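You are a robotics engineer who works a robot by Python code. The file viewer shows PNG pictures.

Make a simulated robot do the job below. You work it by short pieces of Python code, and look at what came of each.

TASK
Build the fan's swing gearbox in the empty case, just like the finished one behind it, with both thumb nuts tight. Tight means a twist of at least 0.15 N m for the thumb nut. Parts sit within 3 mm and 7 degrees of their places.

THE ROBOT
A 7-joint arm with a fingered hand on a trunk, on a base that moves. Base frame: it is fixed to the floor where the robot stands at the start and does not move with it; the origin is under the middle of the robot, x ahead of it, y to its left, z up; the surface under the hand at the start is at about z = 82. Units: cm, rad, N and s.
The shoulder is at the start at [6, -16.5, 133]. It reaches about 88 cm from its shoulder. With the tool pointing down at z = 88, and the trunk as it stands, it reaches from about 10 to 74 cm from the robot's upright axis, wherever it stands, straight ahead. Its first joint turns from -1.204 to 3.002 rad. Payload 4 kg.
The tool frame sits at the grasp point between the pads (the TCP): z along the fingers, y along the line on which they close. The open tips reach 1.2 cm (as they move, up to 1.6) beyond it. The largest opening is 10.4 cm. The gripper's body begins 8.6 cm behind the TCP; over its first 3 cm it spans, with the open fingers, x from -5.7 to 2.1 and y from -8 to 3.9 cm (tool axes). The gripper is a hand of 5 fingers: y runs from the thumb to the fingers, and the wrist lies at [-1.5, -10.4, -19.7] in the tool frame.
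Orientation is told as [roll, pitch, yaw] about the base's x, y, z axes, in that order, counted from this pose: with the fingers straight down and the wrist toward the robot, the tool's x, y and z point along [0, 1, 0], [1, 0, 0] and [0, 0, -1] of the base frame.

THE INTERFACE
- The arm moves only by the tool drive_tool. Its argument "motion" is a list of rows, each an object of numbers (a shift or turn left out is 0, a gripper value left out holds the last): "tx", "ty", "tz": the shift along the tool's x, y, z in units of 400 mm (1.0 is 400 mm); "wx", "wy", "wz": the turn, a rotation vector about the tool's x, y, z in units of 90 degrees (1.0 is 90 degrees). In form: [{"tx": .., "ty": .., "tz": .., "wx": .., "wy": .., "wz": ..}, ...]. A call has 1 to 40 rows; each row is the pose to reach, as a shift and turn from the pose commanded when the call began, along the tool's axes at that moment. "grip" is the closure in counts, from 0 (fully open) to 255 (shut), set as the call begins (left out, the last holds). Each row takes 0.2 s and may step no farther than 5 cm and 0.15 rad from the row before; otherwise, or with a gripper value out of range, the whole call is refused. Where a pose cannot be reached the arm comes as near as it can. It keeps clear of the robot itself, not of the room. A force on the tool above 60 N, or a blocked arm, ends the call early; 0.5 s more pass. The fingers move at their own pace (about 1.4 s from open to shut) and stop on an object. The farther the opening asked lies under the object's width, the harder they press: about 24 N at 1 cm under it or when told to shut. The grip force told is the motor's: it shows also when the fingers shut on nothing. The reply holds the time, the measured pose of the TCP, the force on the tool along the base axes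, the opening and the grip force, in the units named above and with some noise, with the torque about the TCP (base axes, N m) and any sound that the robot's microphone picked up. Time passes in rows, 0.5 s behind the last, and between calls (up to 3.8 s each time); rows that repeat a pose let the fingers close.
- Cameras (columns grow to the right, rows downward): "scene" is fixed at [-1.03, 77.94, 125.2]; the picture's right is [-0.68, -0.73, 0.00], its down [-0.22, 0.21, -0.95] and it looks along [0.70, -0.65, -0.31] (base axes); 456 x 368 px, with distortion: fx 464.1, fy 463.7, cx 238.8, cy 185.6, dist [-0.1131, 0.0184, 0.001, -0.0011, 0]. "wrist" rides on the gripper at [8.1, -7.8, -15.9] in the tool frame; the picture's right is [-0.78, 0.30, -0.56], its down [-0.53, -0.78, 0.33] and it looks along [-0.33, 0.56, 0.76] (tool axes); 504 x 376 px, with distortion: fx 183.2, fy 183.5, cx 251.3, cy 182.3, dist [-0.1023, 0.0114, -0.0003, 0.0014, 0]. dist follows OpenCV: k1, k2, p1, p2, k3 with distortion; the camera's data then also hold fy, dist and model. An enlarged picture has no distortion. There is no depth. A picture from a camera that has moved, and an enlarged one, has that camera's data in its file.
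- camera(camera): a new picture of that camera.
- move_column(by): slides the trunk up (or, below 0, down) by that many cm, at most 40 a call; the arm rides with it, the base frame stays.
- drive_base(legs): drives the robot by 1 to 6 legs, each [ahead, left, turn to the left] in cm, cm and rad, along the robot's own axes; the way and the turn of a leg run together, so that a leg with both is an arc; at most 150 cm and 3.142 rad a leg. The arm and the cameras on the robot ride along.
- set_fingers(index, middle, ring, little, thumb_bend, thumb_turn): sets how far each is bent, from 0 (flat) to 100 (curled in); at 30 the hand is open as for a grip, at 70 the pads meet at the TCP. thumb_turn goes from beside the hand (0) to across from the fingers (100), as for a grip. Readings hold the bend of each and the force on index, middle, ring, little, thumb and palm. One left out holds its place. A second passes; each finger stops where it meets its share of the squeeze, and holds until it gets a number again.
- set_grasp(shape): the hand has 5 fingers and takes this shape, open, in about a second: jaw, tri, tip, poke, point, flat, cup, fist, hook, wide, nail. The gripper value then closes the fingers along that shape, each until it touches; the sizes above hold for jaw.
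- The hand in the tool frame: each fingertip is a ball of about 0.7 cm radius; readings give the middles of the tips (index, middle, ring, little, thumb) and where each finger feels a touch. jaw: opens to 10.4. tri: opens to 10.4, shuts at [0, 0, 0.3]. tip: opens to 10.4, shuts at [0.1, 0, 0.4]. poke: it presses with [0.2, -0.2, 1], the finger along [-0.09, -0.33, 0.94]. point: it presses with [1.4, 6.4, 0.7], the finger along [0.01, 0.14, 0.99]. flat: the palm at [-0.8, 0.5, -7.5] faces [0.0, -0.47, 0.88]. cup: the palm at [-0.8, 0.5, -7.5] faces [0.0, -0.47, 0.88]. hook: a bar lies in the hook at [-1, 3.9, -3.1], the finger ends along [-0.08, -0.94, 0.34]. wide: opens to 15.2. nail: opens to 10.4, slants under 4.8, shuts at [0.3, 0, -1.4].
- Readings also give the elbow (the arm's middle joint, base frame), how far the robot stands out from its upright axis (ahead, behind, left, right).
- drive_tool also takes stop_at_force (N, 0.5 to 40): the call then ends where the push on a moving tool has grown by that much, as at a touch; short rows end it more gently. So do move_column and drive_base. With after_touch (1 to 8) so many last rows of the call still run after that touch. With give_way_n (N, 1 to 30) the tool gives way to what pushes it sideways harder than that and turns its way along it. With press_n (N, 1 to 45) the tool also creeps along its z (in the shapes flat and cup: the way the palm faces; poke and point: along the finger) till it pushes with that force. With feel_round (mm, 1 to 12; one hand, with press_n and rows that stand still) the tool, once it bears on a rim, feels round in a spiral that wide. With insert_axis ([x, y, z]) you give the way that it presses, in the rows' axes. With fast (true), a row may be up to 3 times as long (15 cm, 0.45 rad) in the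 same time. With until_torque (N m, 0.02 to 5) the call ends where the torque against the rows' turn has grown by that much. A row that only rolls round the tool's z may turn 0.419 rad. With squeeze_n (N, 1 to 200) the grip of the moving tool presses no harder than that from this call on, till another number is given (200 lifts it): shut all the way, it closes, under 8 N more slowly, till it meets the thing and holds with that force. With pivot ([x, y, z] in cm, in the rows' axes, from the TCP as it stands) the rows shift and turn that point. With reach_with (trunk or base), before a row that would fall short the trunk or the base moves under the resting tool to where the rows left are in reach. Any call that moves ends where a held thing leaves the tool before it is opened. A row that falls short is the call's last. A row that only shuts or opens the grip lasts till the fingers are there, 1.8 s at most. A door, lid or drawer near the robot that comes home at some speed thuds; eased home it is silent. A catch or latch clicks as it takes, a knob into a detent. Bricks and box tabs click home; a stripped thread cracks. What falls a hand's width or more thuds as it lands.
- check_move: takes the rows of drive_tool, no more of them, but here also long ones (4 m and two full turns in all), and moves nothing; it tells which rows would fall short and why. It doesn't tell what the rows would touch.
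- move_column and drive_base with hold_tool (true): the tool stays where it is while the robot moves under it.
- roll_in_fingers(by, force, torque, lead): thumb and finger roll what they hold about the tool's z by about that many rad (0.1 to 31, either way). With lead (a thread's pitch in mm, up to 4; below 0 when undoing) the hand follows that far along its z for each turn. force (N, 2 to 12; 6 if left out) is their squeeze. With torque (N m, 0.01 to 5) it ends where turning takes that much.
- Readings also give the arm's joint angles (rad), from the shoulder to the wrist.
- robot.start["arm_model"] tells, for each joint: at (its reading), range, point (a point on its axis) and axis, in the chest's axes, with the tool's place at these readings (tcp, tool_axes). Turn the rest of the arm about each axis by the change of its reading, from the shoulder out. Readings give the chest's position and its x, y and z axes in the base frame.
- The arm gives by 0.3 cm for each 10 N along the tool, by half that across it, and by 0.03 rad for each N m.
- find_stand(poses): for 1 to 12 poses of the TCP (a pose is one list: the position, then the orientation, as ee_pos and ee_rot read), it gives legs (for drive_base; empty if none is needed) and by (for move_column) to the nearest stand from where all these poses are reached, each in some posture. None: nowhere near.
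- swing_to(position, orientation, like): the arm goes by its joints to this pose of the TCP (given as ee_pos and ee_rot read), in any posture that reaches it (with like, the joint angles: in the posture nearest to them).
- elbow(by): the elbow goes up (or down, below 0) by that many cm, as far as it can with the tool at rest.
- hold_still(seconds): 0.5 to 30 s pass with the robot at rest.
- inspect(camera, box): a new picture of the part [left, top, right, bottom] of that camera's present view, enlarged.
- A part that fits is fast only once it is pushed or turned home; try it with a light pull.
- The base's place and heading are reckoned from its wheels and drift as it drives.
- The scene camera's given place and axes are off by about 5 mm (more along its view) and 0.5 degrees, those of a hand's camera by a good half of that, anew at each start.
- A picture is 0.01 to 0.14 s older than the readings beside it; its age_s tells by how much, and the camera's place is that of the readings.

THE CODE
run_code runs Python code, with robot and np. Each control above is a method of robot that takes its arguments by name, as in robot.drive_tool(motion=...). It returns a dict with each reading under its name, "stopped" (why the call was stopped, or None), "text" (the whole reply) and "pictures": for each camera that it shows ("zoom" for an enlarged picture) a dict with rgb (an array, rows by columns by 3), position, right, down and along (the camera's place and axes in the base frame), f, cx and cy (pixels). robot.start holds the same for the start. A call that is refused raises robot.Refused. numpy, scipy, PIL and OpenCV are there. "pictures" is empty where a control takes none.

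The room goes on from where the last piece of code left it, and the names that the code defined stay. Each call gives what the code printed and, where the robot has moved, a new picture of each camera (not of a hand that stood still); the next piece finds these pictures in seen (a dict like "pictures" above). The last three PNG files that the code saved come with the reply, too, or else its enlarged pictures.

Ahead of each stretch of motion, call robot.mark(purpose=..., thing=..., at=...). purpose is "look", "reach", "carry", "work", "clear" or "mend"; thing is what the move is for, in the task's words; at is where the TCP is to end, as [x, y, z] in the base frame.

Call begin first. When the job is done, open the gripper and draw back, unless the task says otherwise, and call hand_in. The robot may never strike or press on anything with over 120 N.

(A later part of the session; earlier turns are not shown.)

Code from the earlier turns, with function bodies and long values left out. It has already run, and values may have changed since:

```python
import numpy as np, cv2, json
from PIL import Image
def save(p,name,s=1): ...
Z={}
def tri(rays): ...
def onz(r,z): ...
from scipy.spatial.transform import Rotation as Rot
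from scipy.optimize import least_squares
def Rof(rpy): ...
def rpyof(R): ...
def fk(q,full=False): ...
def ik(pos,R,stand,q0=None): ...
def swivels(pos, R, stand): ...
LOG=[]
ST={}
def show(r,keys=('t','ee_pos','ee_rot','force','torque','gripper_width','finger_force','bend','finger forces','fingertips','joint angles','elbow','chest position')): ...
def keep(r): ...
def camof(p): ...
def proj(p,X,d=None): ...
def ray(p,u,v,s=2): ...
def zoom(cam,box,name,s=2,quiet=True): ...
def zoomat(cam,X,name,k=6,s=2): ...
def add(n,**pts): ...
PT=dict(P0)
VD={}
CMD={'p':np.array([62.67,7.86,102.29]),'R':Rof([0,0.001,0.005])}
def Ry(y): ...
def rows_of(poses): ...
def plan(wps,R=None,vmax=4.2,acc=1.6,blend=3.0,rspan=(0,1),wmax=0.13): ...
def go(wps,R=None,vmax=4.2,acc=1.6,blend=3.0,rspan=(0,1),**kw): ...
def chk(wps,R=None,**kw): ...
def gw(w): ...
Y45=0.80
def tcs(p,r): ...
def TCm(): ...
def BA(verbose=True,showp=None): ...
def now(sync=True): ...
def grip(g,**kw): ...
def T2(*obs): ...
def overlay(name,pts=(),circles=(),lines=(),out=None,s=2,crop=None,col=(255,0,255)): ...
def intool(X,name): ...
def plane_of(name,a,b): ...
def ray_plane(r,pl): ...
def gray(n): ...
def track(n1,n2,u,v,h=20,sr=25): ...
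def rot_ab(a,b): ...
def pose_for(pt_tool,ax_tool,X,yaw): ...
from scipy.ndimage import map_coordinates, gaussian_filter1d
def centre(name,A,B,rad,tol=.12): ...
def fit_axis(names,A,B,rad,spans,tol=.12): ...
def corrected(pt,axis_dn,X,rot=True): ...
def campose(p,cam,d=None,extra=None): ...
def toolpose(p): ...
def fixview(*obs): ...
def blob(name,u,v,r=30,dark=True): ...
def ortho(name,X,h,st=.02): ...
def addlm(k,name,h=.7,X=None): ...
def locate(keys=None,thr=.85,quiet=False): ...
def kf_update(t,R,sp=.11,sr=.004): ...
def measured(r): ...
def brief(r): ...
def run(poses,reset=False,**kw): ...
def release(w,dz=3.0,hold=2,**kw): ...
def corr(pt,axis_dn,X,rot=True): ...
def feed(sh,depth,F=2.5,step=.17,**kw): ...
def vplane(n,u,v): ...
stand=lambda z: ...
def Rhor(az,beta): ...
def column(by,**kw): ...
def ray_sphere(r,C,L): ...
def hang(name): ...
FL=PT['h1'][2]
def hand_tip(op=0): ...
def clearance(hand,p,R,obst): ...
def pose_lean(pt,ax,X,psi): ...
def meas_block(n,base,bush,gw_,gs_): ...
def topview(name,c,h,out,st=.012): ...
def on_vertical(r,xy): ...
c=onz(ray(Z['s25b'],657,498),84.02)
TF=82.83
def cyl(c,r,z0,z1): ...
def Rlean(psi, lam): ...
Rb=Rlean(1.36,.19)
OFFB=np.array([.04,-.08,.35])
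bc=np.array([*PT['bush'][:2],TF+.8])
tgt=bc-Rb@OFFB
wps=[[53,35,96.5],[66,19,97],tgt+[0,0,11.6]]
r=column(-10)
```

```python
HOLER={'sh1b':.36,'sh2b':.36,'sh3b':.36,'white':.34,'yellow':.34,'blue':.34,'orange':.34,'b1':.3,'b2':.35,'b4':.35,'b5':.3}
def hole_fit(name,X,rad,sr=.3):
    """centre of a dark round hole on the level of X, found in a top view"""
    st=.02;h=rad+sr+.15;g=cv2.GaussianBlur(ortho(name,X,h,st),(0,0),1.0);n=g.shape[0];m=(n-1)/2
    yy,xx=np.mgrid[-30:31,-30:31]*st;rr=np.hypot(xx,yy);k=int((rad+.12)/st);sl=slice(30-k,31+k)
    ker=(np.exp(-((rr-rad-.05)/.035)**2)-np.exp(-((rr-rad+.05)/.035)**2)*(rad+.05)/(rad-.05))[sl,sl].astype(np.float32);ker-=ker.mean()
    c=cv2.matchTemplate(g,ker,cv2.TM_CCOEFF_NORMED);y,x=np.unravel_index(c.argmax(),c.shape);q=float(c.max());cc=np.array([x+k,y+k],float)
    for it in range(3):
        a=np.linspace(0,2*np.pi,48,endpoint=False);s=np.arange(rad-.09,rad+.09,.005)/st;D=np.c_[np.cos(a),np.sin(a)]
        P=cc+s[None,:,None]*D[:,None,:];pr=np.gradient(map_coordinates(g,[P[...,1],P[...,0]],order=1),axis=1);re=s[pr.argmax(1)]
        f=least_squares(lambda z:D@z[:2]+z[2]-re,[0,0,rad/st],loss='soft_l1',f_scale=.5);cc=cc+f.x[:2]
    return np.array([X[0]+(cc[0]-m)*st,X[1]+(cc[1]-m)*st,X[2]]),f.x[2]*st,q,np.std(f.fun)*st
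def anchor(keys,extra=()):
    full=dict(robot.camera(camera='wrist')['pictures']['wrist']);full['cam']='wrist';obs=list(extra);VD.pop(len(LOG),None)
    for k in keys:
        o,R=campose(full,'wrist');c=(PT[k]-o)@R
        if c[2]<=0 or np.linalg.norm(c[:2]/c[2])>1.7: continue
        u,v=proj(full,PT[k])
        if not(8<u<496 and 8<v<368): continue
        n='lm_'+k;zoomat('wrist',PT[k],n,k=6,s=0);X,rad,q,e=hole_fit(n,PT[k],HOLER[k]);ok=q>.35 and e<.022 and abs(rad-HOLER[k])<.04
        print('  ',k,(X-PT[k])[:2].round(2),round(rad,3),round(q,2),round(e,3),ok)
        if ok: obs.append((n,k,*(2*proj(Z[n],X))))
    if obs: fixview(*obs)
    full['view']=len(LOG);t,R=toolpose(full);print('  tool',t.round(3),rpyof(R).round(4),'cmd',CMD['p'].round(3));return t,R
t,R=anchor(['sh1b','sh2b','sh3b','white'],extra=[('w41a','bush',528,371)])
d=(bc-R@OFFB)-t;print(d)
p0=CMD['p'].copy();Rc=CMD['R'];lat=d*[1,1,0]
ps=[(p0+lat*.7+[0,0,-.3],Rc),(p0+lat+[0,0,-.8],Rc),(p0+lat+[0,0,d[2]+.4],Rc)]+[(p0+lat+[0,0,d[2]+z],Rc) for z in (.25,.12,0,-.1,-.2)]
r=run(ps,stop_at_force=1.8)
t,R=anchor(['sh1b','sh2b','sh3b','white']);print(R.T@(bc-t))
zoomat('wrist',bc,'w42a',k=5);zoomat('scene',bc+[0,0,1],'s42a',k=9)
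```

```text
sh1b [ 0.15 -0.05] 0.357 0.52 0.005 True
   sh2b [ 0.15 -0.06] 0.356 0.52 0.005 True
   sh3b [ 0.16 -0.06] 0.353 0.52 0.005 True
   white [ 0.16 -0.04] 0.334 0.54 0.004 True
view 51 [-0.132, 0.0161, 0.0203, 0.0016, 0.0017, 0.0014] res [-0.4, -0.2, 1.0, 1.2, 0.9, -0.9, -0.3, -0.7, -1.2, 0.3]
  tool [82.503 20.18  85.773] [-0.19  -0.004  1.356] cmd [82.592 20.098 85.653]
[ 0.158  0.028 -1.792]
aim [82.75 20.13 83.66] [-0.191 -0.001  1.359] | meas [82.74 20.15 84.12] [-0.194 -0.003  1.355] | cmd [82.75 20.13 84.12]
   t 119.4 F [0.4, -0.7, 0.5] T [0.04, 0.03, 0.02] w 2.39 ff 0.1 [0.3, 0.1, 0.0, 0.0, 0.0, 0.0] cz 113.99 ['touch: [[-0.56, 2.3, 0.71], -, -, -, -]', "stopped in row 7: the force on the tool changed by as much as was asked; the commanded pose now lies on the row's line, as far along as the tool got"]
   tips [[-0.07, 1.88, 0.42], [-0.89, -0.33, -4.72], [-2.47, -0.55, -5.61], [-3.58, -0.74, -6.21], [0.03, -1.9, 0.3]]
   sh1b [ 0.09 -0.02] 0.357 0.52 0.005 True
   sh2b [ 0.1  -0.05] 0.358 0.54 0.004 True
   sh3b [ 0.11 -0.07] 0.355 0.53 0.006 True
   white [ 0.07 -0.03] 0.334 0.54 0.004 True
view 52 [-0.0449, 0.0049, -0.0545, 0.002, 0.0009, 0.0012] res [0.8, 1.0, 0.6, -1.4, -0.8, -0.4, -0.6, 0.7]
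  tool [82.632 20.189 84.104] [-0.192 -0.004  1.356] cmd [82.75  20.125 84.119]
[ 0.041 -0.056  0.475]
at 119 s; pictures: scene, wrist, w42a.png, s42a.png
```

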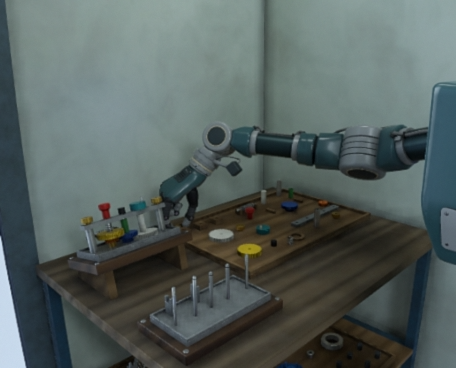

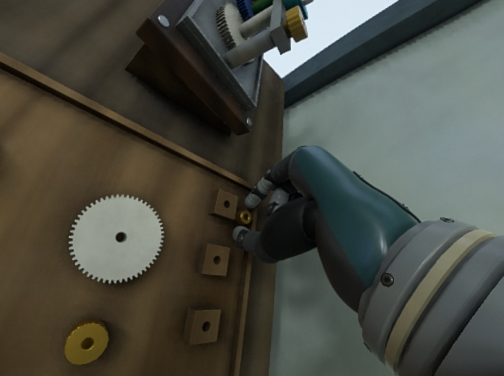

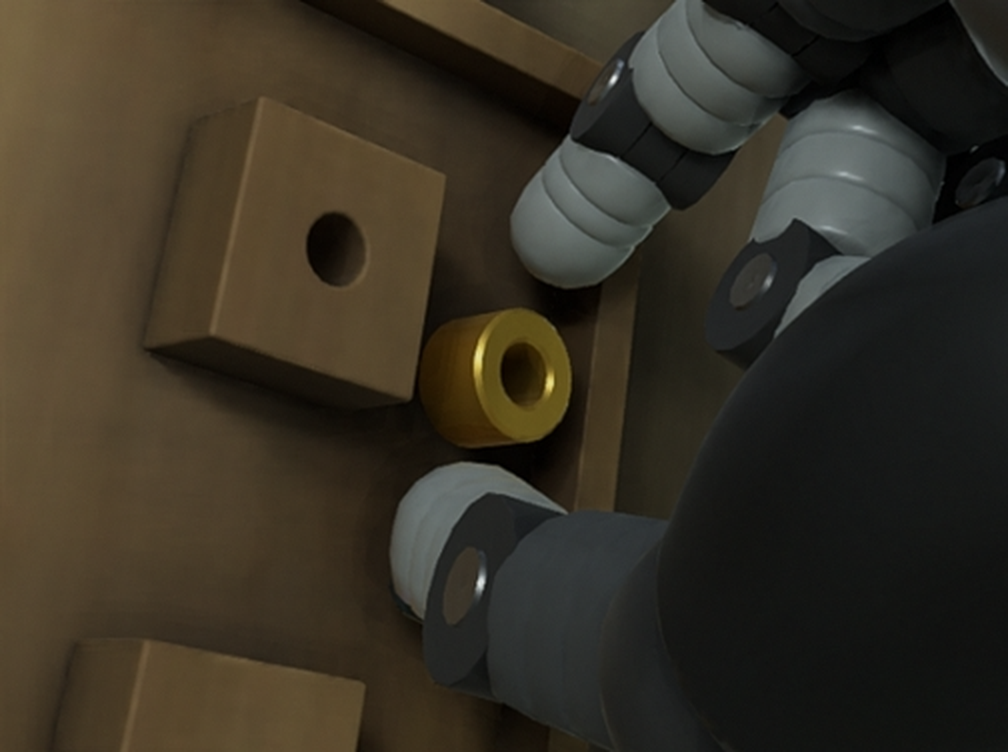

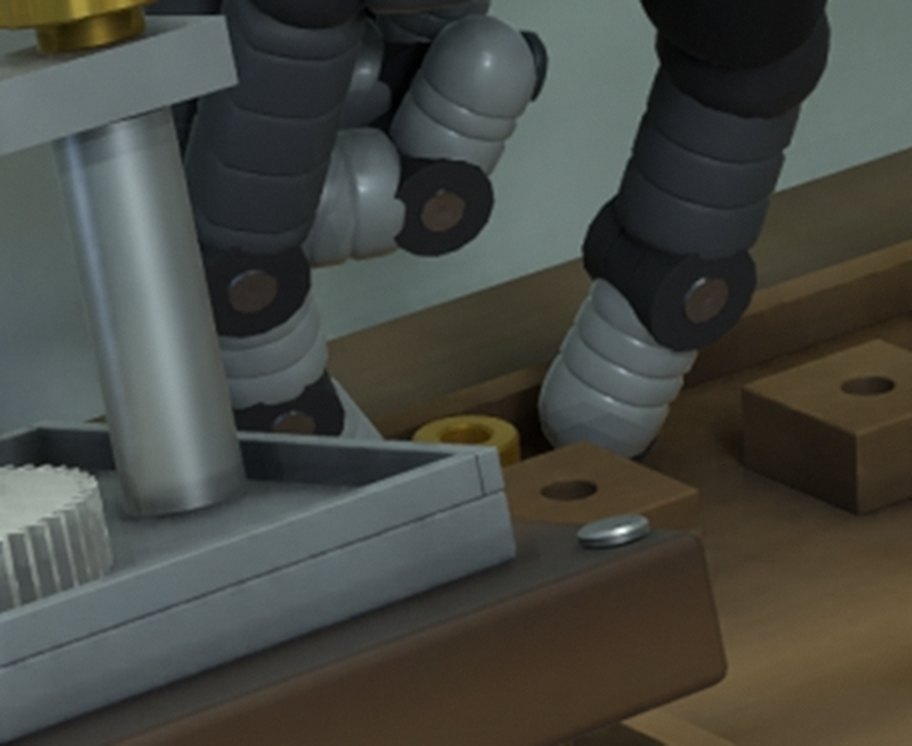

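```python
p0=CMD['p'].copy();Rc=CMD['R']
r=run([(p0,Rc),(p0+[0,0,-.08],Rc),(p0+[0,0,-.16],Rc),(p0+[0,0,-.24],Rc)],grip=gw(1.75),stop_at_force=1.8)
t,R=anchor(['sh1b','sh2b','sh3b','white']);print(R.T@(bc-t))
```

```text
aim [82.75 20.13 83.88] [-0.191 -0.001  1.359] | meas [82.73 20.22 84.07] [-0.194 -0.003  1.356] | cmd [82.75 20.13 84.07]
   t 121.2 F [0.3, 1.3, 0.7] T [0.0, 0.0, 0.0] w 1.6 ff 0.1 [0.0, 0.0, 0.0, 0.0, 0.1, 0.0] cz 113.99 ["stopped in row 4: the force on the tool changed by as much as was asked; the commanded pose now lies on the row's line, as far along as the tool got"]
   tips [[-0.04, 1.62, 0.39], [-0.91, -0.32, -4.67], [-2.51, -0.7, -5.5], [-3.58, -0.74, -6.21], [0.0, -1.73, 0.31]]
   sh1b [ 0.11 -0.1 ] 0.356 0.52 0.005 True
   sh2b [ 0.11 -0.09] 0.354 0.53 0.005 True
   sh3b [ 0.12 -0.08] 0.351 0.53 0.006 True
   white [ 0.14 -0.08] 0.332 0.53 0.004 True
view 53 [-0.1247, 0.0483, 0.0433, 0.0019, 0.001, 0.0011] res [0.4, 0.6, 0.9, -0.8, -0.5, -0.3, -0.7, 0.2]
  tool [82.614 20.305 84.138] [-0.192 -0.005  1.356] cmd [82.75  20.125 84.073]
[ 0.006 -0.166  0.515]
at 121 s; pictures: scene, wrist, 471_zoom.png, 473_zoom.png, 475_zoom.png
```

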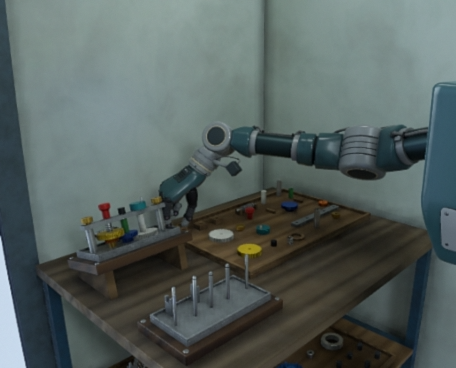

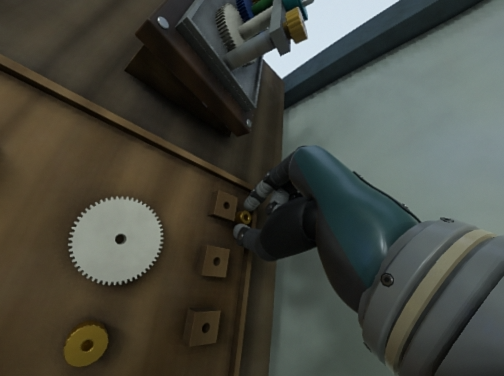

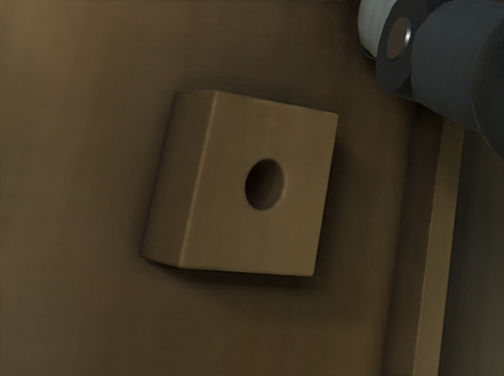

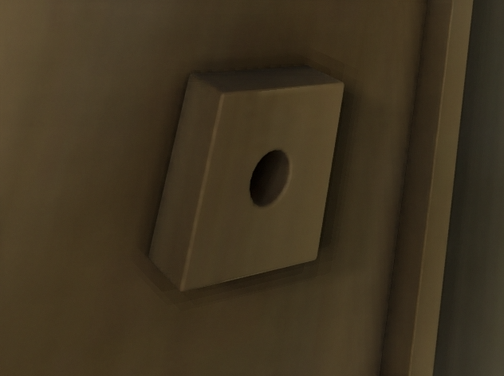

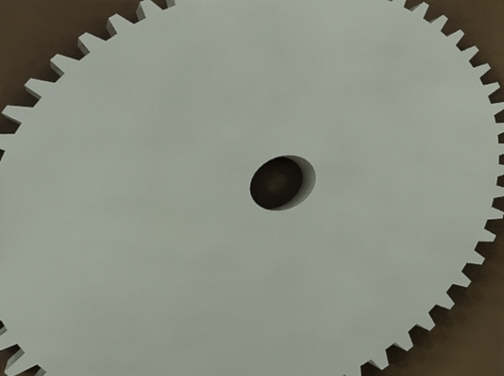

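```python
r=grip(255,squeeze_n=3)
zoomat('wrist',bc,'w43a',k=6);zoomat('scene',bc+[0,0,1],'s43a',k=9)
```

```text
aim [82.75 20.13 84.07] [-0.191 -0.001  1.359] | meas [82.69 20.17 84.09] [-0.194 -0.003  1.356] | cmd [82.75 20.13 84.07]
   t 122.3 F [0.4, -0.4, 0.6] T [-0.01, -0.04, -0.03] w 0.95 ff 2.9 [2.6, 0.0, 0.1, 0.0, 2.7, 0.1] cz 113.99 ['mean force: [-0.12, 0.03, -0.2]', 'touch: [[0.15, 0.54, 0.39], -, -, -, [-0.03, -0.81, 0.32]]']
   tips [[0.02, 1.0, 0.33], [-0.8, -0.35, -5.11], [-2.55, -0.65, -5.81], [-3.62, -0.83, -6.41], [0.03, -1.47, 0.28]]
at 122 s; pictures: scene, wrist, w43a.png, s43a.png
```

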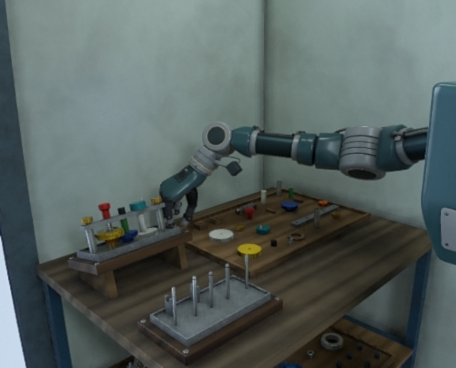

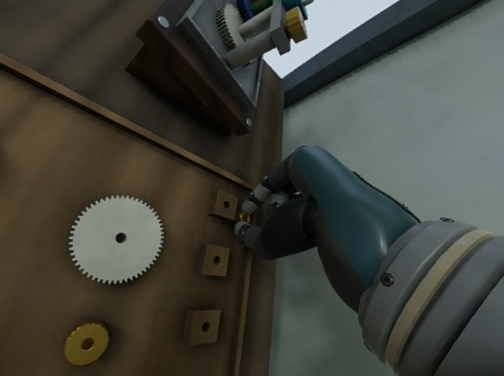

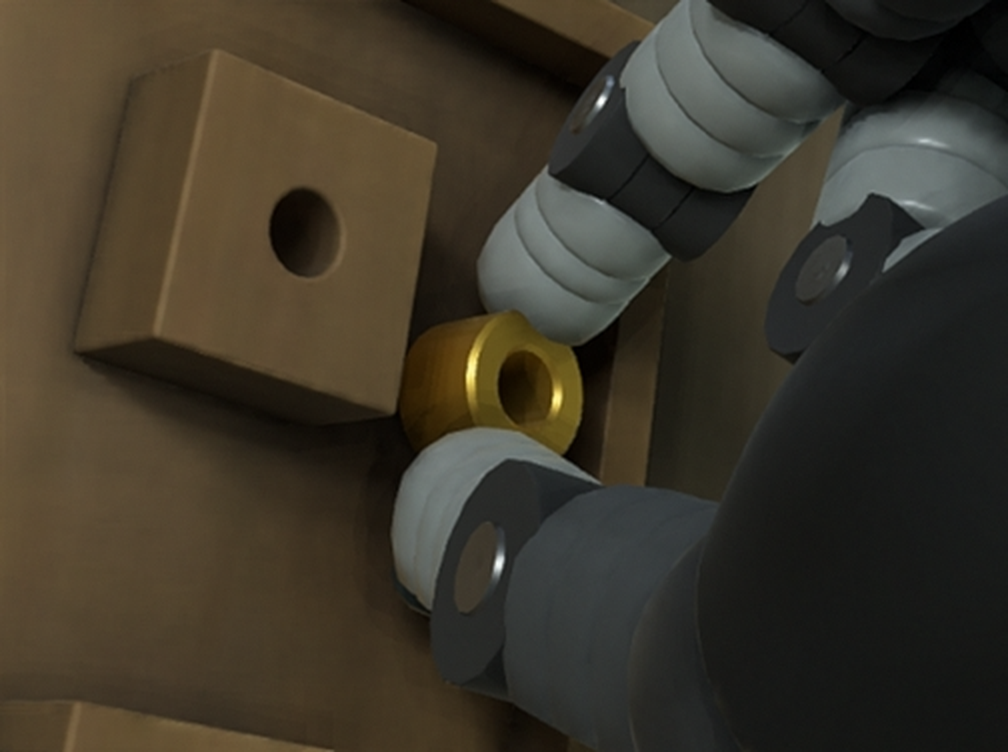

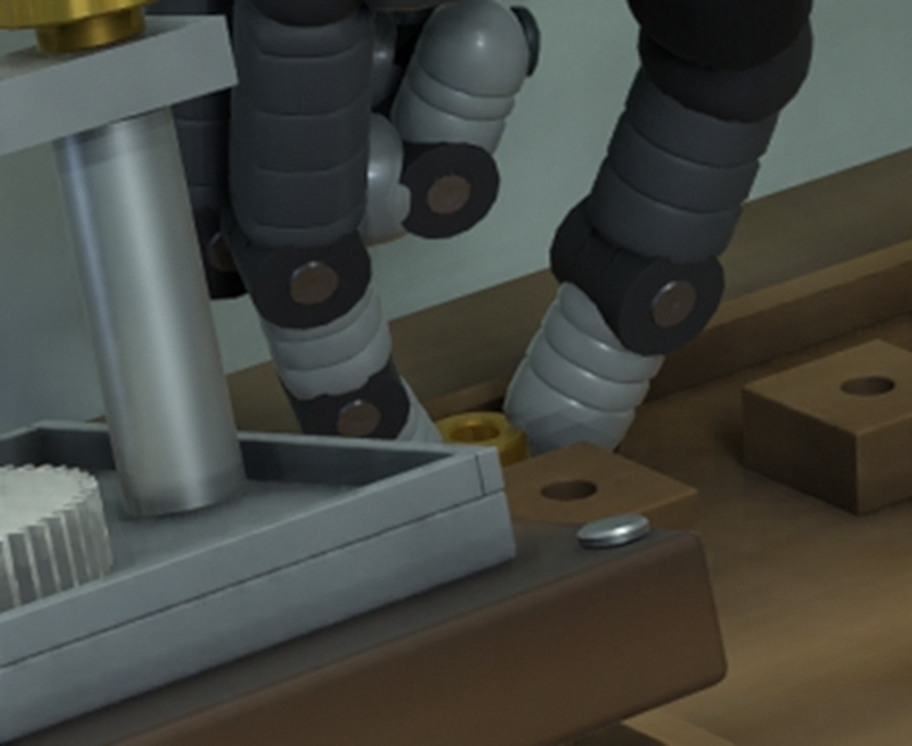

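```python
robot.mark(purpose='carry',thing='brass bush',at=[49.5,40.4,88.5])
r=go([CMD['p']+[-.05,0,2.6]],vmax=.9,acc=.35)
t,R=anchor(['sh1b','sh2b','sh3b','white'])
c=t+R@[0,-.2,.5];zoomat('wrist',c,'w44a',k=9);zoomat('scene',c,'s44a',k=12)
```

```text
aim [82.7  20.13 86.67] [-0.191 -0.001  1.359] | meas [82.64 20.15 86.67] [-0.194 -0.003  1.356] | cmd [82.68 20.13 86.67]
   t 124.0 F [-0.5, 0.2, 0.2] T [-0.01, 0.0, -0.01] w 0.86 ff 2.9 [2.8, 0.1, 0.0, 0.1, 2.9, 0.0] cz 113.99 ['touch: [[0.12, 0.48, 0.37], -, -, -, [-0.03, -0.85, 0.31]]']
   tips [[0.02, 1.0, 0.33], [-0.78, -0.35, -5.35], [-2.5, -0.59, -5.96], [-3.69, -0.66, -6.61], [0.03, -1.47, 0.28]]
   sh1b [ 0.05 -0.06] 0.359 0.52 0.005 True
   sh2b [ 0.05 -0.09] 0.357 0.52 0.005 True
   sh3b [ 0.08 -0.11] 0.355 0.53 0.006 True
   white [ 0.03 -0.08] 0.334 0.55 0.004 True
view 55 [-0.0116, 0.0491, -0.0597, 0.0024, 0.0007, -0.0005] res [0.4, 0.7, 0.8, -0.3, -0.8, -0.7, -0.4, 0.2]
  tool [82.624 20.24  86.673] [-0.193 -0.004  1.356] cmd [82.68  20.129 86.672]
at 124 s; pictures: scene, wrist, w44a.png, s44a.png
```

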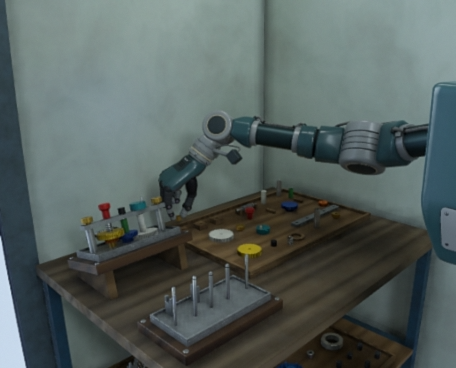

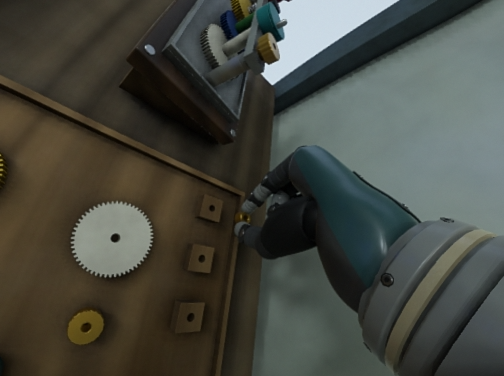

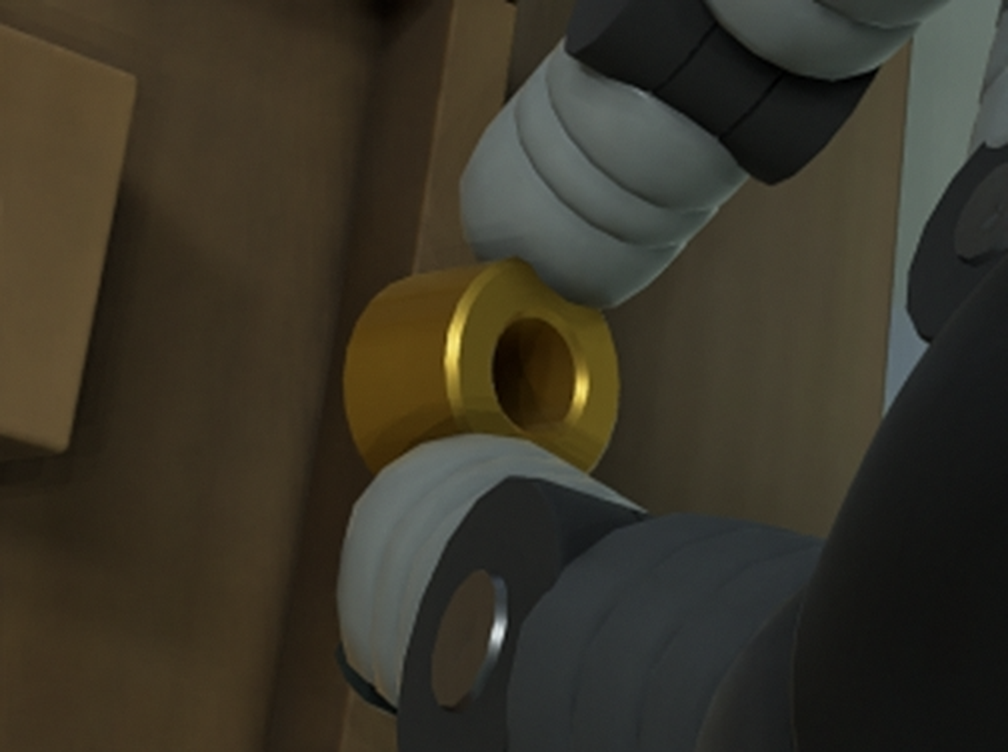

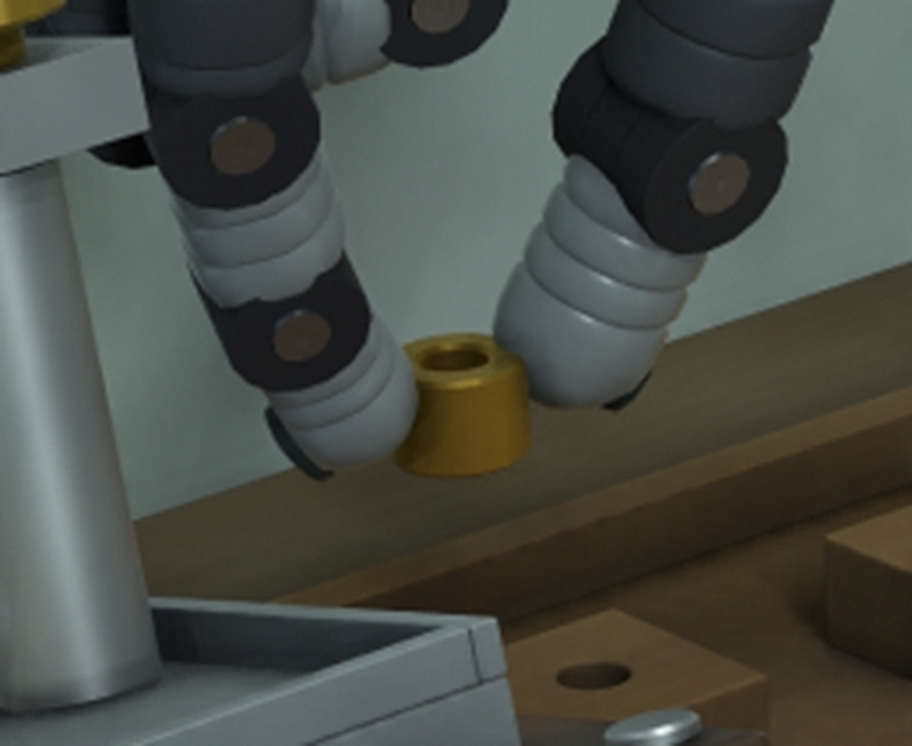

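```python
def finger_caps(name,shape=None):
    t,R=toolpose(Z[name]);tips=np.array(ST['fingertips']);caps=[]
    for i in ([0] if ST['shape'] in('tip','nail') else [0,1]):
        a=tips[i];caps+=[(a,a+[.15,.92,-1.16],.68),(a+[.15,.92,-1.16],a+[.4,1.8,-3.4],.8)]
    a=tips[4];caps+=[(a,a+[0,-.8,-1.75],.82),(a+[0,-.8,-1.75],a+[0,-1.7,-4.9],1.0),(a+[0,-1.7,-4.9],np.array([.3,-3,-9]),1.55)]
    return [(t+R@a,t+R@b,r) for a,b,r in caps]
def occluded(o,P,caps):
    m=np.zeros(len(P),bool);D=P-o;L=np.linalg.norm(D,axis=1);D=D/L[:,None]
    for a,b,r in caps:
        for s in np.linspace(0,1,8):
            c=a+(b-a)*s;tt=np.clip(D@(c-o),0,L);m|=np.linalg.norm(o+D*tt[:,None]-c,axis=1)<r
    return m
def model_pts(model,c,ax,o,n=60):
    a=np.cross(ax,[.3,1,.1]);a/=np.linalg.norm(a);b=np.cross(ax,a);th=np.linspace(0,2*np.pi,n,endpoint=False);E=np.outer(np.cos(th),a)+np.outer(np.sin(th),b);Tn=-np.outer(np.sin(th),a)+np.outer(np.cos(th),b)
    P=[];T=[];V=[]
    for m in model:
        if m[0] in('top','low','back'):
            p=c+ax*m[1]+E*m[2];P.append(p);T.append(Tn);f=((o-p)*E).sum(1)/np.linalg.norm(o-p,axis=1)
            V.append(np.ones(n,bool) if m[0]=='top' else f>.05 if m[0]=='low' else f<-.05)
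        else:
            for d in np.linspace(m[1],m[2],12):
                q=c+ax*d;s=np.cross(ax,q-o);s/=np.linalg.norm(s)
                P.append(np.array([q+s*m[3],q-s*m[3]]));T.append(np.array([ax,ax]));V.append(np.ones(2,bool))
    return np.vstack(P),np.vstack(T),np.concatenate(V)
def fit_part(names,model,c,ax=(0,0,-1),caps=None,tilt_sd=.08,search=(.16,.09,.05,.035),draw=True):
    c=np.array(c,float);ax0=np.array(ax,float)/np.linalg.norm(ax);e1=np.cross(ax0,[0,1,0]);e1/=np.linalg.norm(e1);e2=np.cross(ax0,e1);x=np.r_[c,0,0]
    caps=finger_caps(names[0]) if caps is None else caps
    def AX(x): a=ax0+x[3]*e1+x[4]*e2;return a/np.linalg.norm(a)
    ims={n:cv2.GaussianBlur(np.sqrt(np.asarray(Z[n]['rgb']).astype(np.float32)),(0,0),1.0) for n in names}
    for sr in search:
        data=[]
        for n in names:
            p=Z[n];o,Rc=campose(p,p['cam']);P,T,V=model_pts(model,x[:3],AX(x),o);V&=~occluded(o,P,caps)
            uv=proj(p,P);tg=proj(p,P+T*.01)-uv;nr=np.c_[-tg[:,1],tg[:,0]];nr/=np.linalg.norm(nr,axis=1)[:,None]+1e-12
            sc=p['f']/((x[:3]-o)@Rc[:,2]);s=np.linspace(-sr,sr,41)*sc;Q=uv[:,None]+s[None,:,None]*nr[:,None]-.5
            pr=np.stack([map_coordinates(ims[n][...,k],[Q[...,1],Q[...,0]],order=1,mode='nearest') for k in range(3)],-1)
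            g=np.linalg.norm(np.gradient(pr,axis=1),axis=2)/(s[1]-s[0]);j=(g*np.exp(-.5*(s/sc/sr)**2)).argmax(1);gm=g.max(1)
            V&=(j>0)&(j<40)&(gm>.12)&(uv[:,0]>2)&(uv[:,1]>2)&(uv[:,0]<p['rgb'].shape[1]-2)&(uv[:,1]<p['rgb'].shape[0]-2)
            data.append((n,o,V,uv+s[j][:,None]*nr,nr,np.minimum(gm,.6)/.6,sc))
        def res(x):
            out=[x[3:]/tilt_sd*3]
            for n,o,V,m,nr,w,sc in data:
                P,_,_=model_pts(model,x[:3],AX(x),o);out.append((((proj(Z[n],P)-m)*nr).sum(1)/sc/.015*np.sqrt(w))[V])
            return np.concatenate(out)
        f=least_squares(res,x,loss='cauchy',f_scale=max(1,sr/.05));x=f.x
    print('  fit',x[:3].round(3),'axis',AX(x).round(3),'tilt deg',np.degrees(np.arccos(-AX(x)[2])).round(1),'n',[int(d[2].sum()) for d in data],'inl',np.mean(np.abs(f.fun)<1.5).round(2))
    if draw:
        for n,o,V,m,nr,w,sc in data:
            p=Z[n];im=np.array(Image.fromarray(np.asarray(p['rgb']).astype(np.uint8)).resize((p['rgb'].shape[1]*2,p['rgb'].shape[0]*2),Image.LANCZOS))
            P,_,V0=model_pts(model,x[:3],AX(x),o);uv=proj(p,P)*2
            for q,v0,v in zip(uv,V0,V):
                if v0: cv2.circle(im,(int(q[0]),int(q[1])),1,(255,0,255) if v else (0,255,255),-1)
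            Image.fromarray(im).save(n+'.png')
    return x[:3],AX(x)
M_BUSH=[('top',0,.33),('back',.03,.69),('low',.97,.69),('side',.15,.9,.7)]
c0,e=T2(('w44a',541,378),('s44a',455,357));print(c0,e)
c,ax=fit_part(['w44a','s44a'],M_BUSH,c0);t,R=toolpose(Z['w44a']);ct,at=R.T@(c-t),R.T@ax;print(ct,at)
```

```text
[82.642 20.033 86.365] [0.017 0.017]
  fit [82.627 20.054 86.349] axis [ 0.028 -0.012 -1.   ] tilt deg 1.7 n [106, 111] inl 0.95
[ 0.02  -0.182  0.326] [ 0.163 -0.01   0.987]
at 124 s; pictures: w44a.png, s44a.png
```

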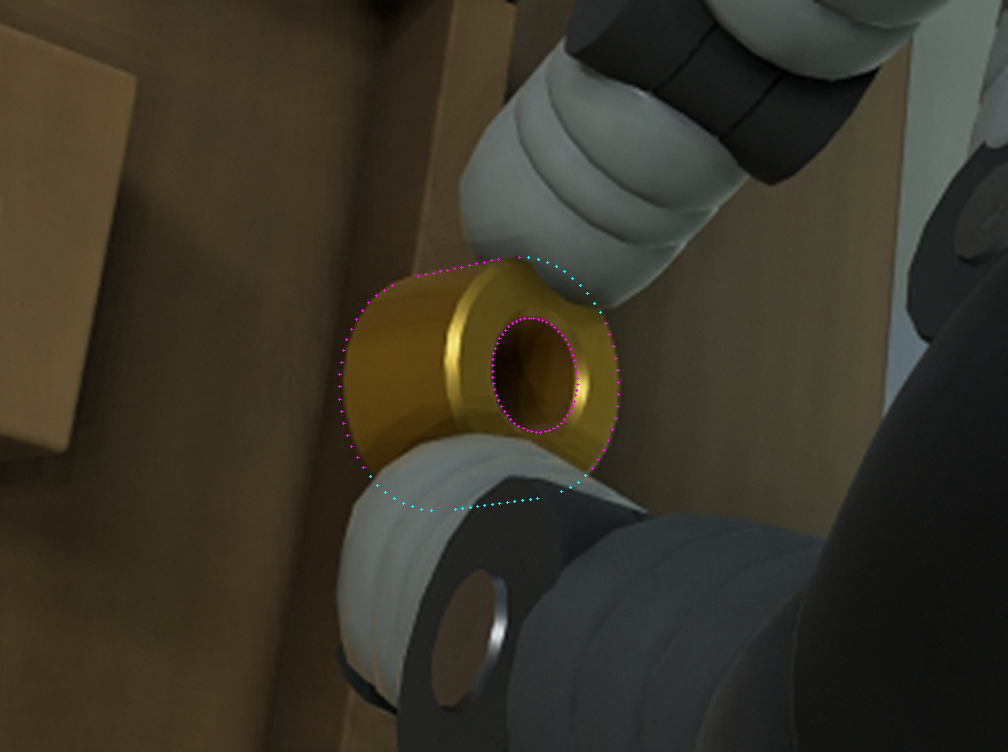

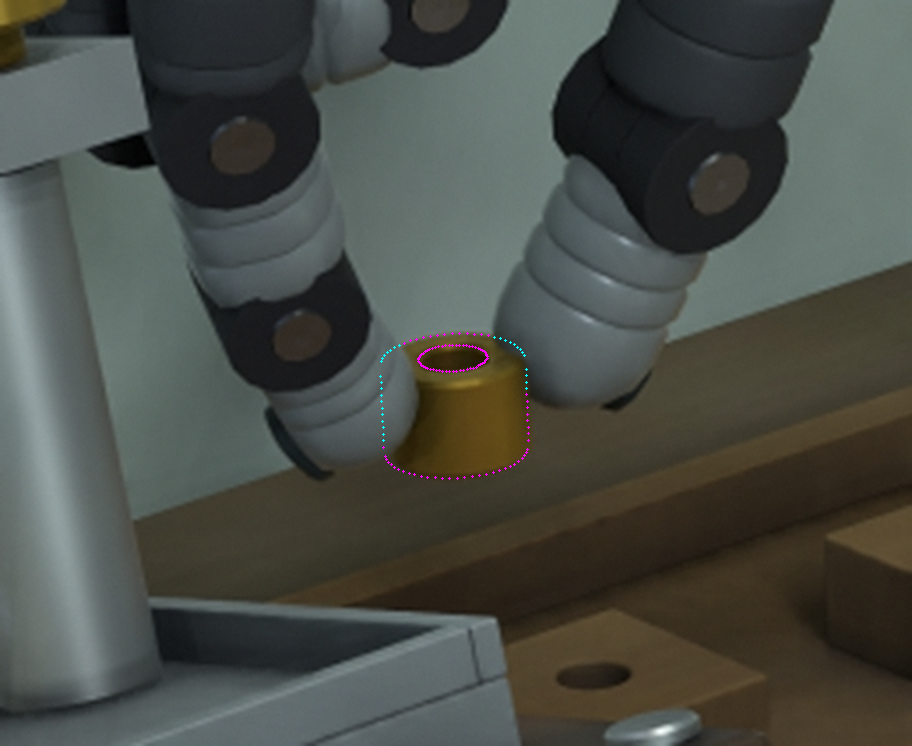

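```python
HELD={'c':ct,'ax':at,'h':1.0,'model':M_BUSH}
def pose_on(X,up,yaw):
    R=Ry(yaw);R=rot_ab(R@HELD['ax'],-np.array(up,float))@R
    return np.array(X,float)-R@(HELD['c']+HELD['ax']*HELD['h']),R
u=np.array([.135,-.112,.984]);u/=np.linalg.norm(u);top=PT['h1']+u*6.28
r=column(10)
tp,R=pose_on(top+u*1.5,u,Y45);print(tp,rpyof(R))
r=go([[68,20,97],[56,34,97],tp+u*2.6,tp],R,blend=[8,5,2],vmax=3.8,acc=1.2)
t,R=locate(['screwNL','screwNR','screwFL'])
c=t+R@HELD['c'];zoomat('wrist',c-[0,0,2],'w45a',k=6);zoomat('scene',c-[0,0,2],'s45a',k=7)
c,ax=fit_part(['w45a','s45a'],M_BUSH,c,R@HELD['ax']);print(R.T@(c-t),R.T@ax)
```

```text
meas [82.67 20.12 96.6 ] cmd [82.67 20.13 96.64] None
   t 125.7 F [-0.6, -0.2, -0.1] T [-0.01, -0.02, -0.03] w 0.85 ff 2.8 [2.9, 0.0, 0.0, 0.1, 2.9, 0.0] cz 124.09 ['touch: [[0.1, 0.51, 0.33], -, -, -, [-0.03, -0.83, 0.39]]']
   tips [[0.02, 1.0, 0.33], [-0.78, -0.35, -5.35], [-2.5, -0.59, -5.96], [-3.69, -0.66, -6.61], [0.03, -1.47, 0.28]]
[50.781 39.512 93.554] [0.012 0.003 0.8  ]
aim [50.78 39.51 93.55] [0.012 0.003 0.8  ] | meas [50.77 39.49 93.63] [ 0.012 -0.     0.798] | cmd [50.78 39.51 93.59]
   t 129.6 F [-0.4, 0.4, -0.3] T [0.01, -0.04, 0.01] w 0.7 ff 3.4 [2.7, 0.1, 0.0, 0.0, 2.7, 0.0] cz 124.1 ['touch: [[0.05, 0.63, 0.53], -, -, -, [0.05, -0.7, 0.4]]']
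   tips [[0.14, 1.08, 0.48], [-0.78, -0.35, -5.35], [-2.5, -0.59, -5.96], [-3.69, -0.66, -6.61], [0.03, -1.47, 0.28]]
  used ['screwNL', 'screwNR', 'screwFL'] view 57 [-0.0182, -0.0322, -0.0231, -0.0013, 0.0006, 0.0021] res [-0.3, 0.2, 0.3, -0.1, 0.0, 0.0]
  tool [50.741 39.477 93.582] [0.011 0.001 0.799]
  fit [50.69  39.371 93.172] axis [-0.134  0.12  -0.984] tilt deg 10.4 n [105, 116] inl 0.92
[-0.042 -0.111  0.409] [ 0.169 -0.006  0.986]
at 130 s; pictures: scene, wrist, w45a.png, s45a.png
```

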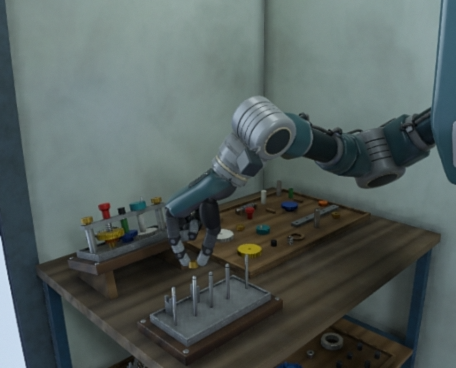

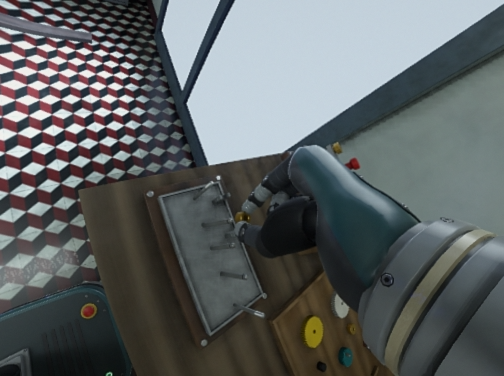

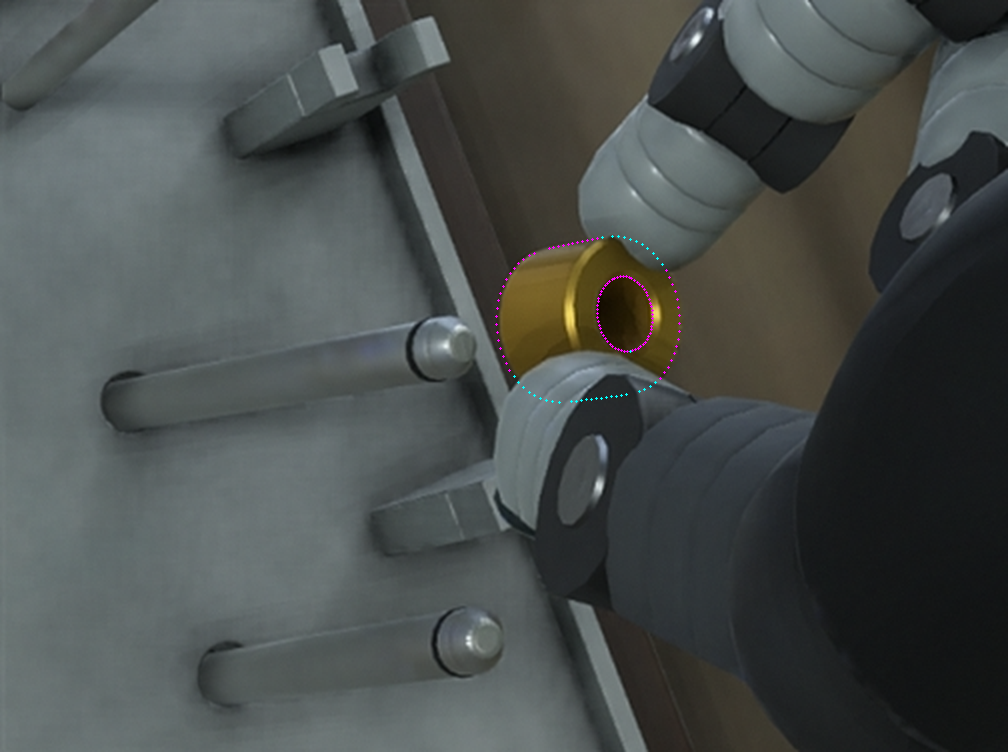

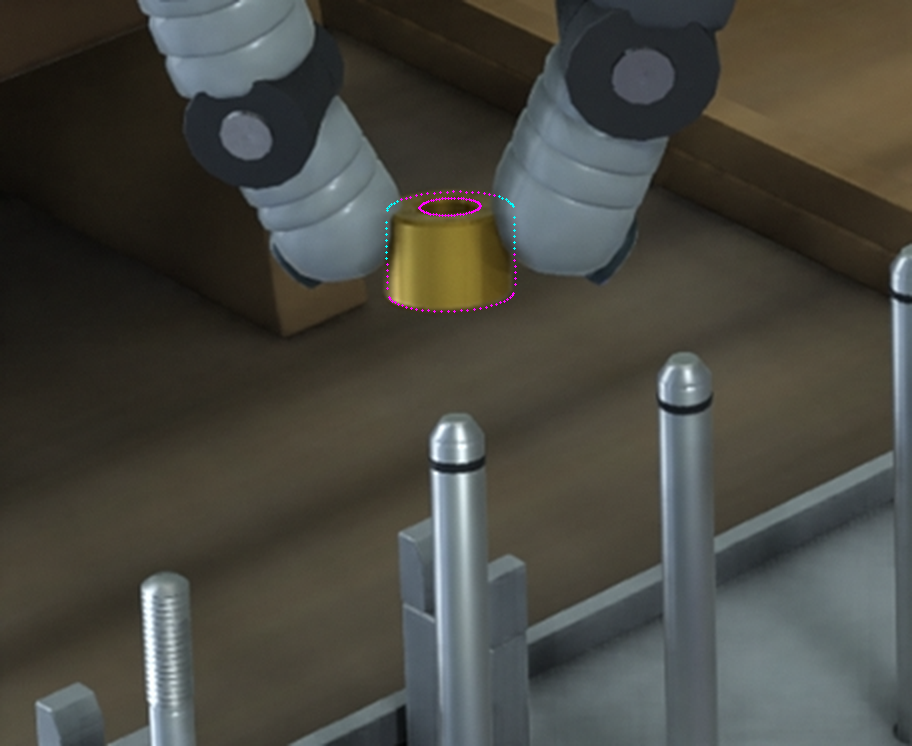

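```python
tip,e=T2(('w45a',461,345),('s45a',457,418));g,e2=T2(('w45a',433,349),('s45a',457,462));print(tip,e,g,e2,np.linalg.norm(tip-g))
u=(g-PT['h1']);u/=np.linalg.norm(u);tip=g+u*.52;print(u,tip)
bot=c+ax*1.0;d=tip-bot;print('bush bottom',bot,'to tip',d,'lateral',d-u*(d@u))
print(T2(('w45a',485,637),('s45a',684,358)),T2(('w45a',461,642),('s45a',685,403)))
```

```text
[50.353 39.627 90.811] [0.001 0.001] [50.319 39.683 90.306] [0.007 0.007] 0.5090249879069316
[ 0.149 -0.12   0.982] [50.397 39.62  90.816]
bush bottom [50.556 39.491 92.188] to tip [-0.159  0.129 -1.372] lateral [ 0.047 -0.037 -0.012]
(array([49.563, 37.048, 90.925]), array([0.004, 0.004])) (array([49.612, 37.019, 90.335]), array([0.011, 0.011]))
at 130 s; pictures: none, as the robot has not moved
```

```python
tip=np.array([50.375,39.623,90.81])
def held_to(c,ax,X,up):
    """commanded pose that takes the held part (measured top centre c, down axis ax) to top centre X with its axis along up"""
    Q=rot_ab(ax,-np.array(up,float));return np.array(X,float)+Q@(CMD['p']-c),Q@CMD['R']
ps=[held_to(c,ax,tip+u*s,u) for s in (2.1,1.6,1.2,.95,.75,.5,.2,-.1)]
for f,s in ((.85,6.0),(.6,5.7),(.35,5.35),(.12,5.0),(0,4.6),(0,4.2),(0,3.9),(0,3.75)):
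    uu=np.array([u[0]*f,u[1]*f,u[2]]);uu/=np.linalg.norm(uu);ps.append(held_to(c,ax,PT['h1']+uu*s,uu))
r=run(ps,stop_at_force=2.0)
t,R=locate(['screwNL','screwNR','screwFL'])
zoomat('wrist',PT['h1']+[0,0,3.5],'w46a',k=5);zoomat('scene',PT['h1']+[0,0,3.5],'s46a',k=6)
overlay('w46a',pts=[PT['h1']+[0,0,5.76]]);overlay('s46a',pts=[PT['h1']+[0,0,5.76]])
```

```text
aim [49.48 40.57 88.74] [-0.169 -0.004  0.8  ] | meas [49.49 40.61 88.68] [-0.168 -0.007  0.798] | cmd [49.49 40.58 88.72]
   t 133.3 F [0.4, 0.0, 0.7] T [-0.01, -0.01, -0.02] w 1.11 ff 2.6 [3.1, 0.0, 0.1, 0.0, 3.2, 0.0] cz 124.13 ['touch: [[0.08, 0.49, 0.37], -, -, -, [0.02, -0.79, 0.33]]']
   tips [[0.1, 0.95, 0.4], [-0.78, -0.35, -5.35], [-2.5, -0.59, -5.96], [-3.69, -0.66, -6.61], [0.04, -1.39, 0.23]]
  miss screwFL 0.81
  used ['screwNL', 'screwNR'] view 58 [-0.0241, -0.0256, 0.0617, -0.0013, -0.0, -0.0009] res [0.0, -0.1, 0.1, 0.2]
  tool [49.45  40.586 88.76 ] [-0.169 -0.005  0.797]
at 133 s; pictures: scene, wrist, w46a.png, s46a.png
```

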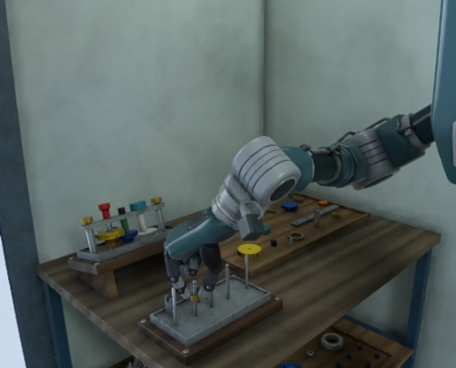

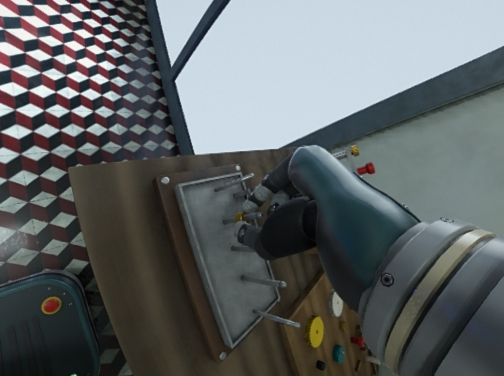

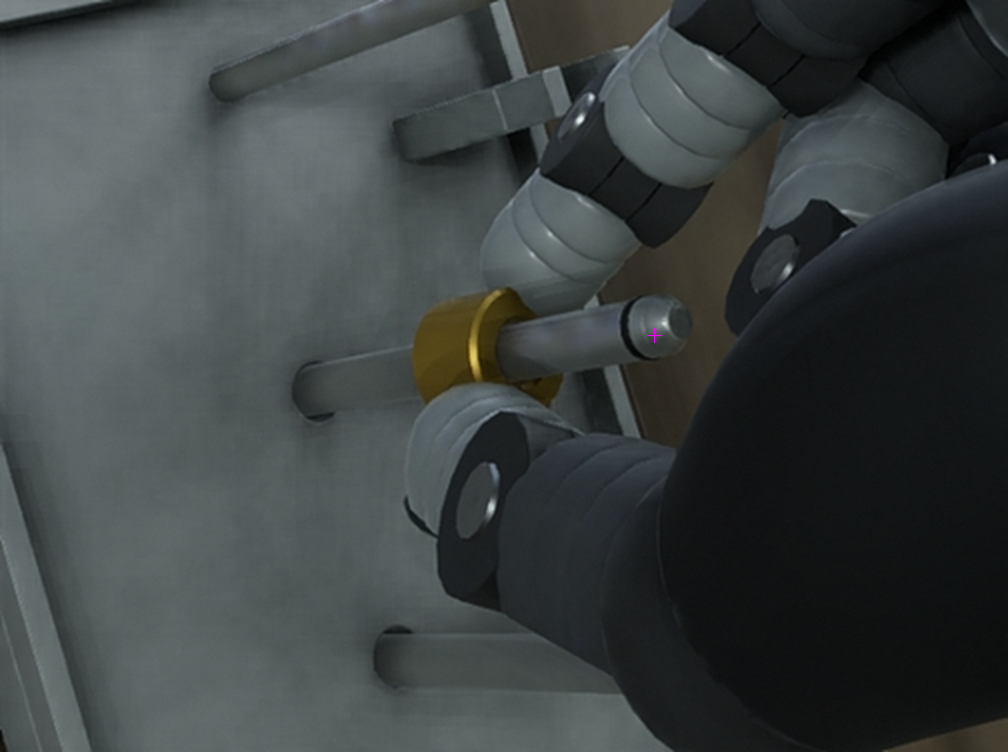

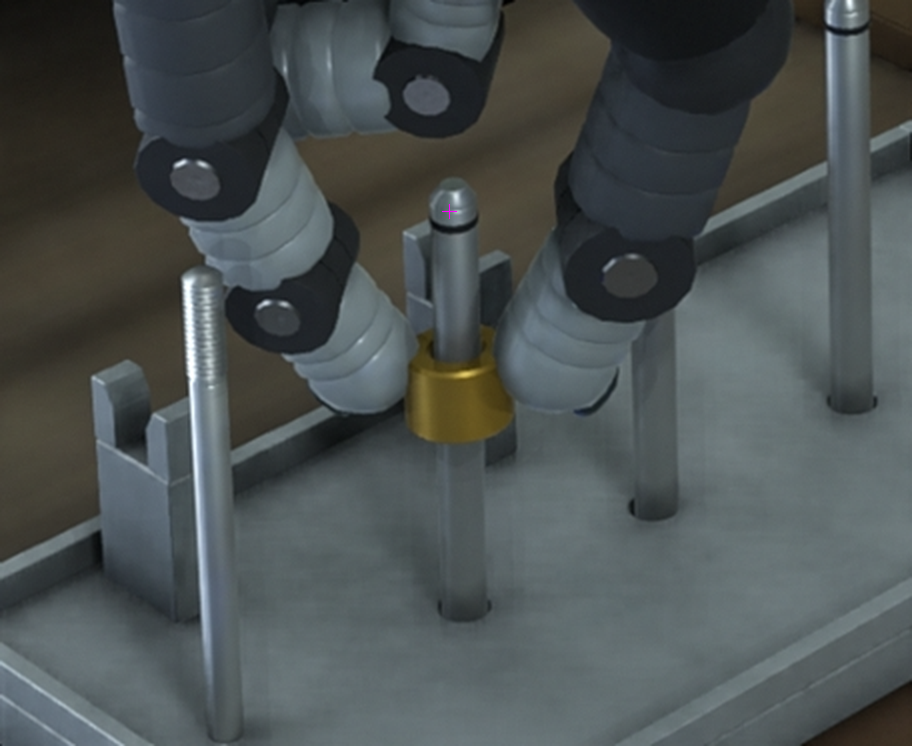

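```python
robot.mark(purpose='clear',thing='brass bush',at=(CMD['p']+[0,0,5.5]).tolist())
r=release(2.4,5.5,hold=3,squeeze_n=8)
Rw=Ry(.7);wc=np.array([*PT['white'][:2],TF+.75]);tgt=wc-Rw@np.array([0,0,.35])
robot.mark(purpose='reach',thing='white gear',at=tgt.tolist())
r=keep(robot.set_grasp(shape='tri'))
r=go([[56,33,95],[68,19,93],tgt+[0,0,5],tgt+[0,0,2]],Rw,blend=[5,6,2],grip=gw(7.0))
t,R=anchor(['sh1b','sh2b','sh3b','white','yellow']);print(R.T@(wc-t))
zoomat('wrist',wc,'w47a',k=3.2);zoomat('scene',wc+[0,0,1],'s47a',k=6);zoomat('scene',PT['h2']+[0,0,3.5],'s47b',k=5)
overlay('s47b',pts=[PT[k]+[0,0,5.76] for k in('h1','h2','h3')])
```

```text
aim [49.49 40.58 94.22] [-0.169 -0.004  0.8  ] | meas [49.45 40.66 94.29] [-0.167 -0.006  0.798] | cmd [49.48 40.6  94.24]
   t 136.3 F [-0.9, 0.3, 0.0] T [0.01, 0.01, 0.01] w 2.38 ff 0.1 [0.0, 0.1, 0.0, 0.0, 0.1, 0.0] cz 124.09 []
   tips [[-0.01, 1.91, 0.42], [-0.82, -0.34, -4.77], [-2.51, -0.64, -5.63], [-3.62, -0.8, -6.2], [0.0, -1.97, 0.33]]
aim [72.52 15.55 85.93] [0.  0.  0.7] | meas [72.52 15.49 86.06] [ 0.002 -0.005  0.703] | cmd [72.52 15.54 85.97]
   t 140.0 F [0.1, -0.1, 0.5] T [-0.01, -0.01, 0.0] w 6.89 ff 0.1 [0.0, 0.1, 0.0, 0.1, 0.0, 0.0] cz 123.99 []
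   tips [[0.96, 4.17, 0.41], [-0.88, 4.25, 0.42], [-2.51, -0.67, -5.51], [-3.61, -0.79, -6.14], [0.05, -4.25, 0.24]]
   sh1b [0.46 0.18] 0.369 0.1 0.043 False
   sh2b [ 0.13 -0.19] 0.359 0.55 0.006 True
   sh3b [ 0.05 -0.27] 0.357 0.03 0.047 False
   white [ 0.1  -0.18] 0.335 0.52 0.004 True
   yellow [ 0.04 -0.16] 0.333 0.6 0.004 True
view 61 [-0.0256, 0.1177, -0.0669, 0.0024, 0.0009, 0.0014] res [0.2, -0.2, -0.7, 0.0, 0.2, -0.1]
  tool [72.518 15.578 85.998] [ 0.004 -0.005  0.704] cmd [72.522 15.538 85.97 ]
[-0.027 -0.029  2.417]
at 140 s; pictures: scene, wrist, w47a.png, s47a.png, s47b.png
```

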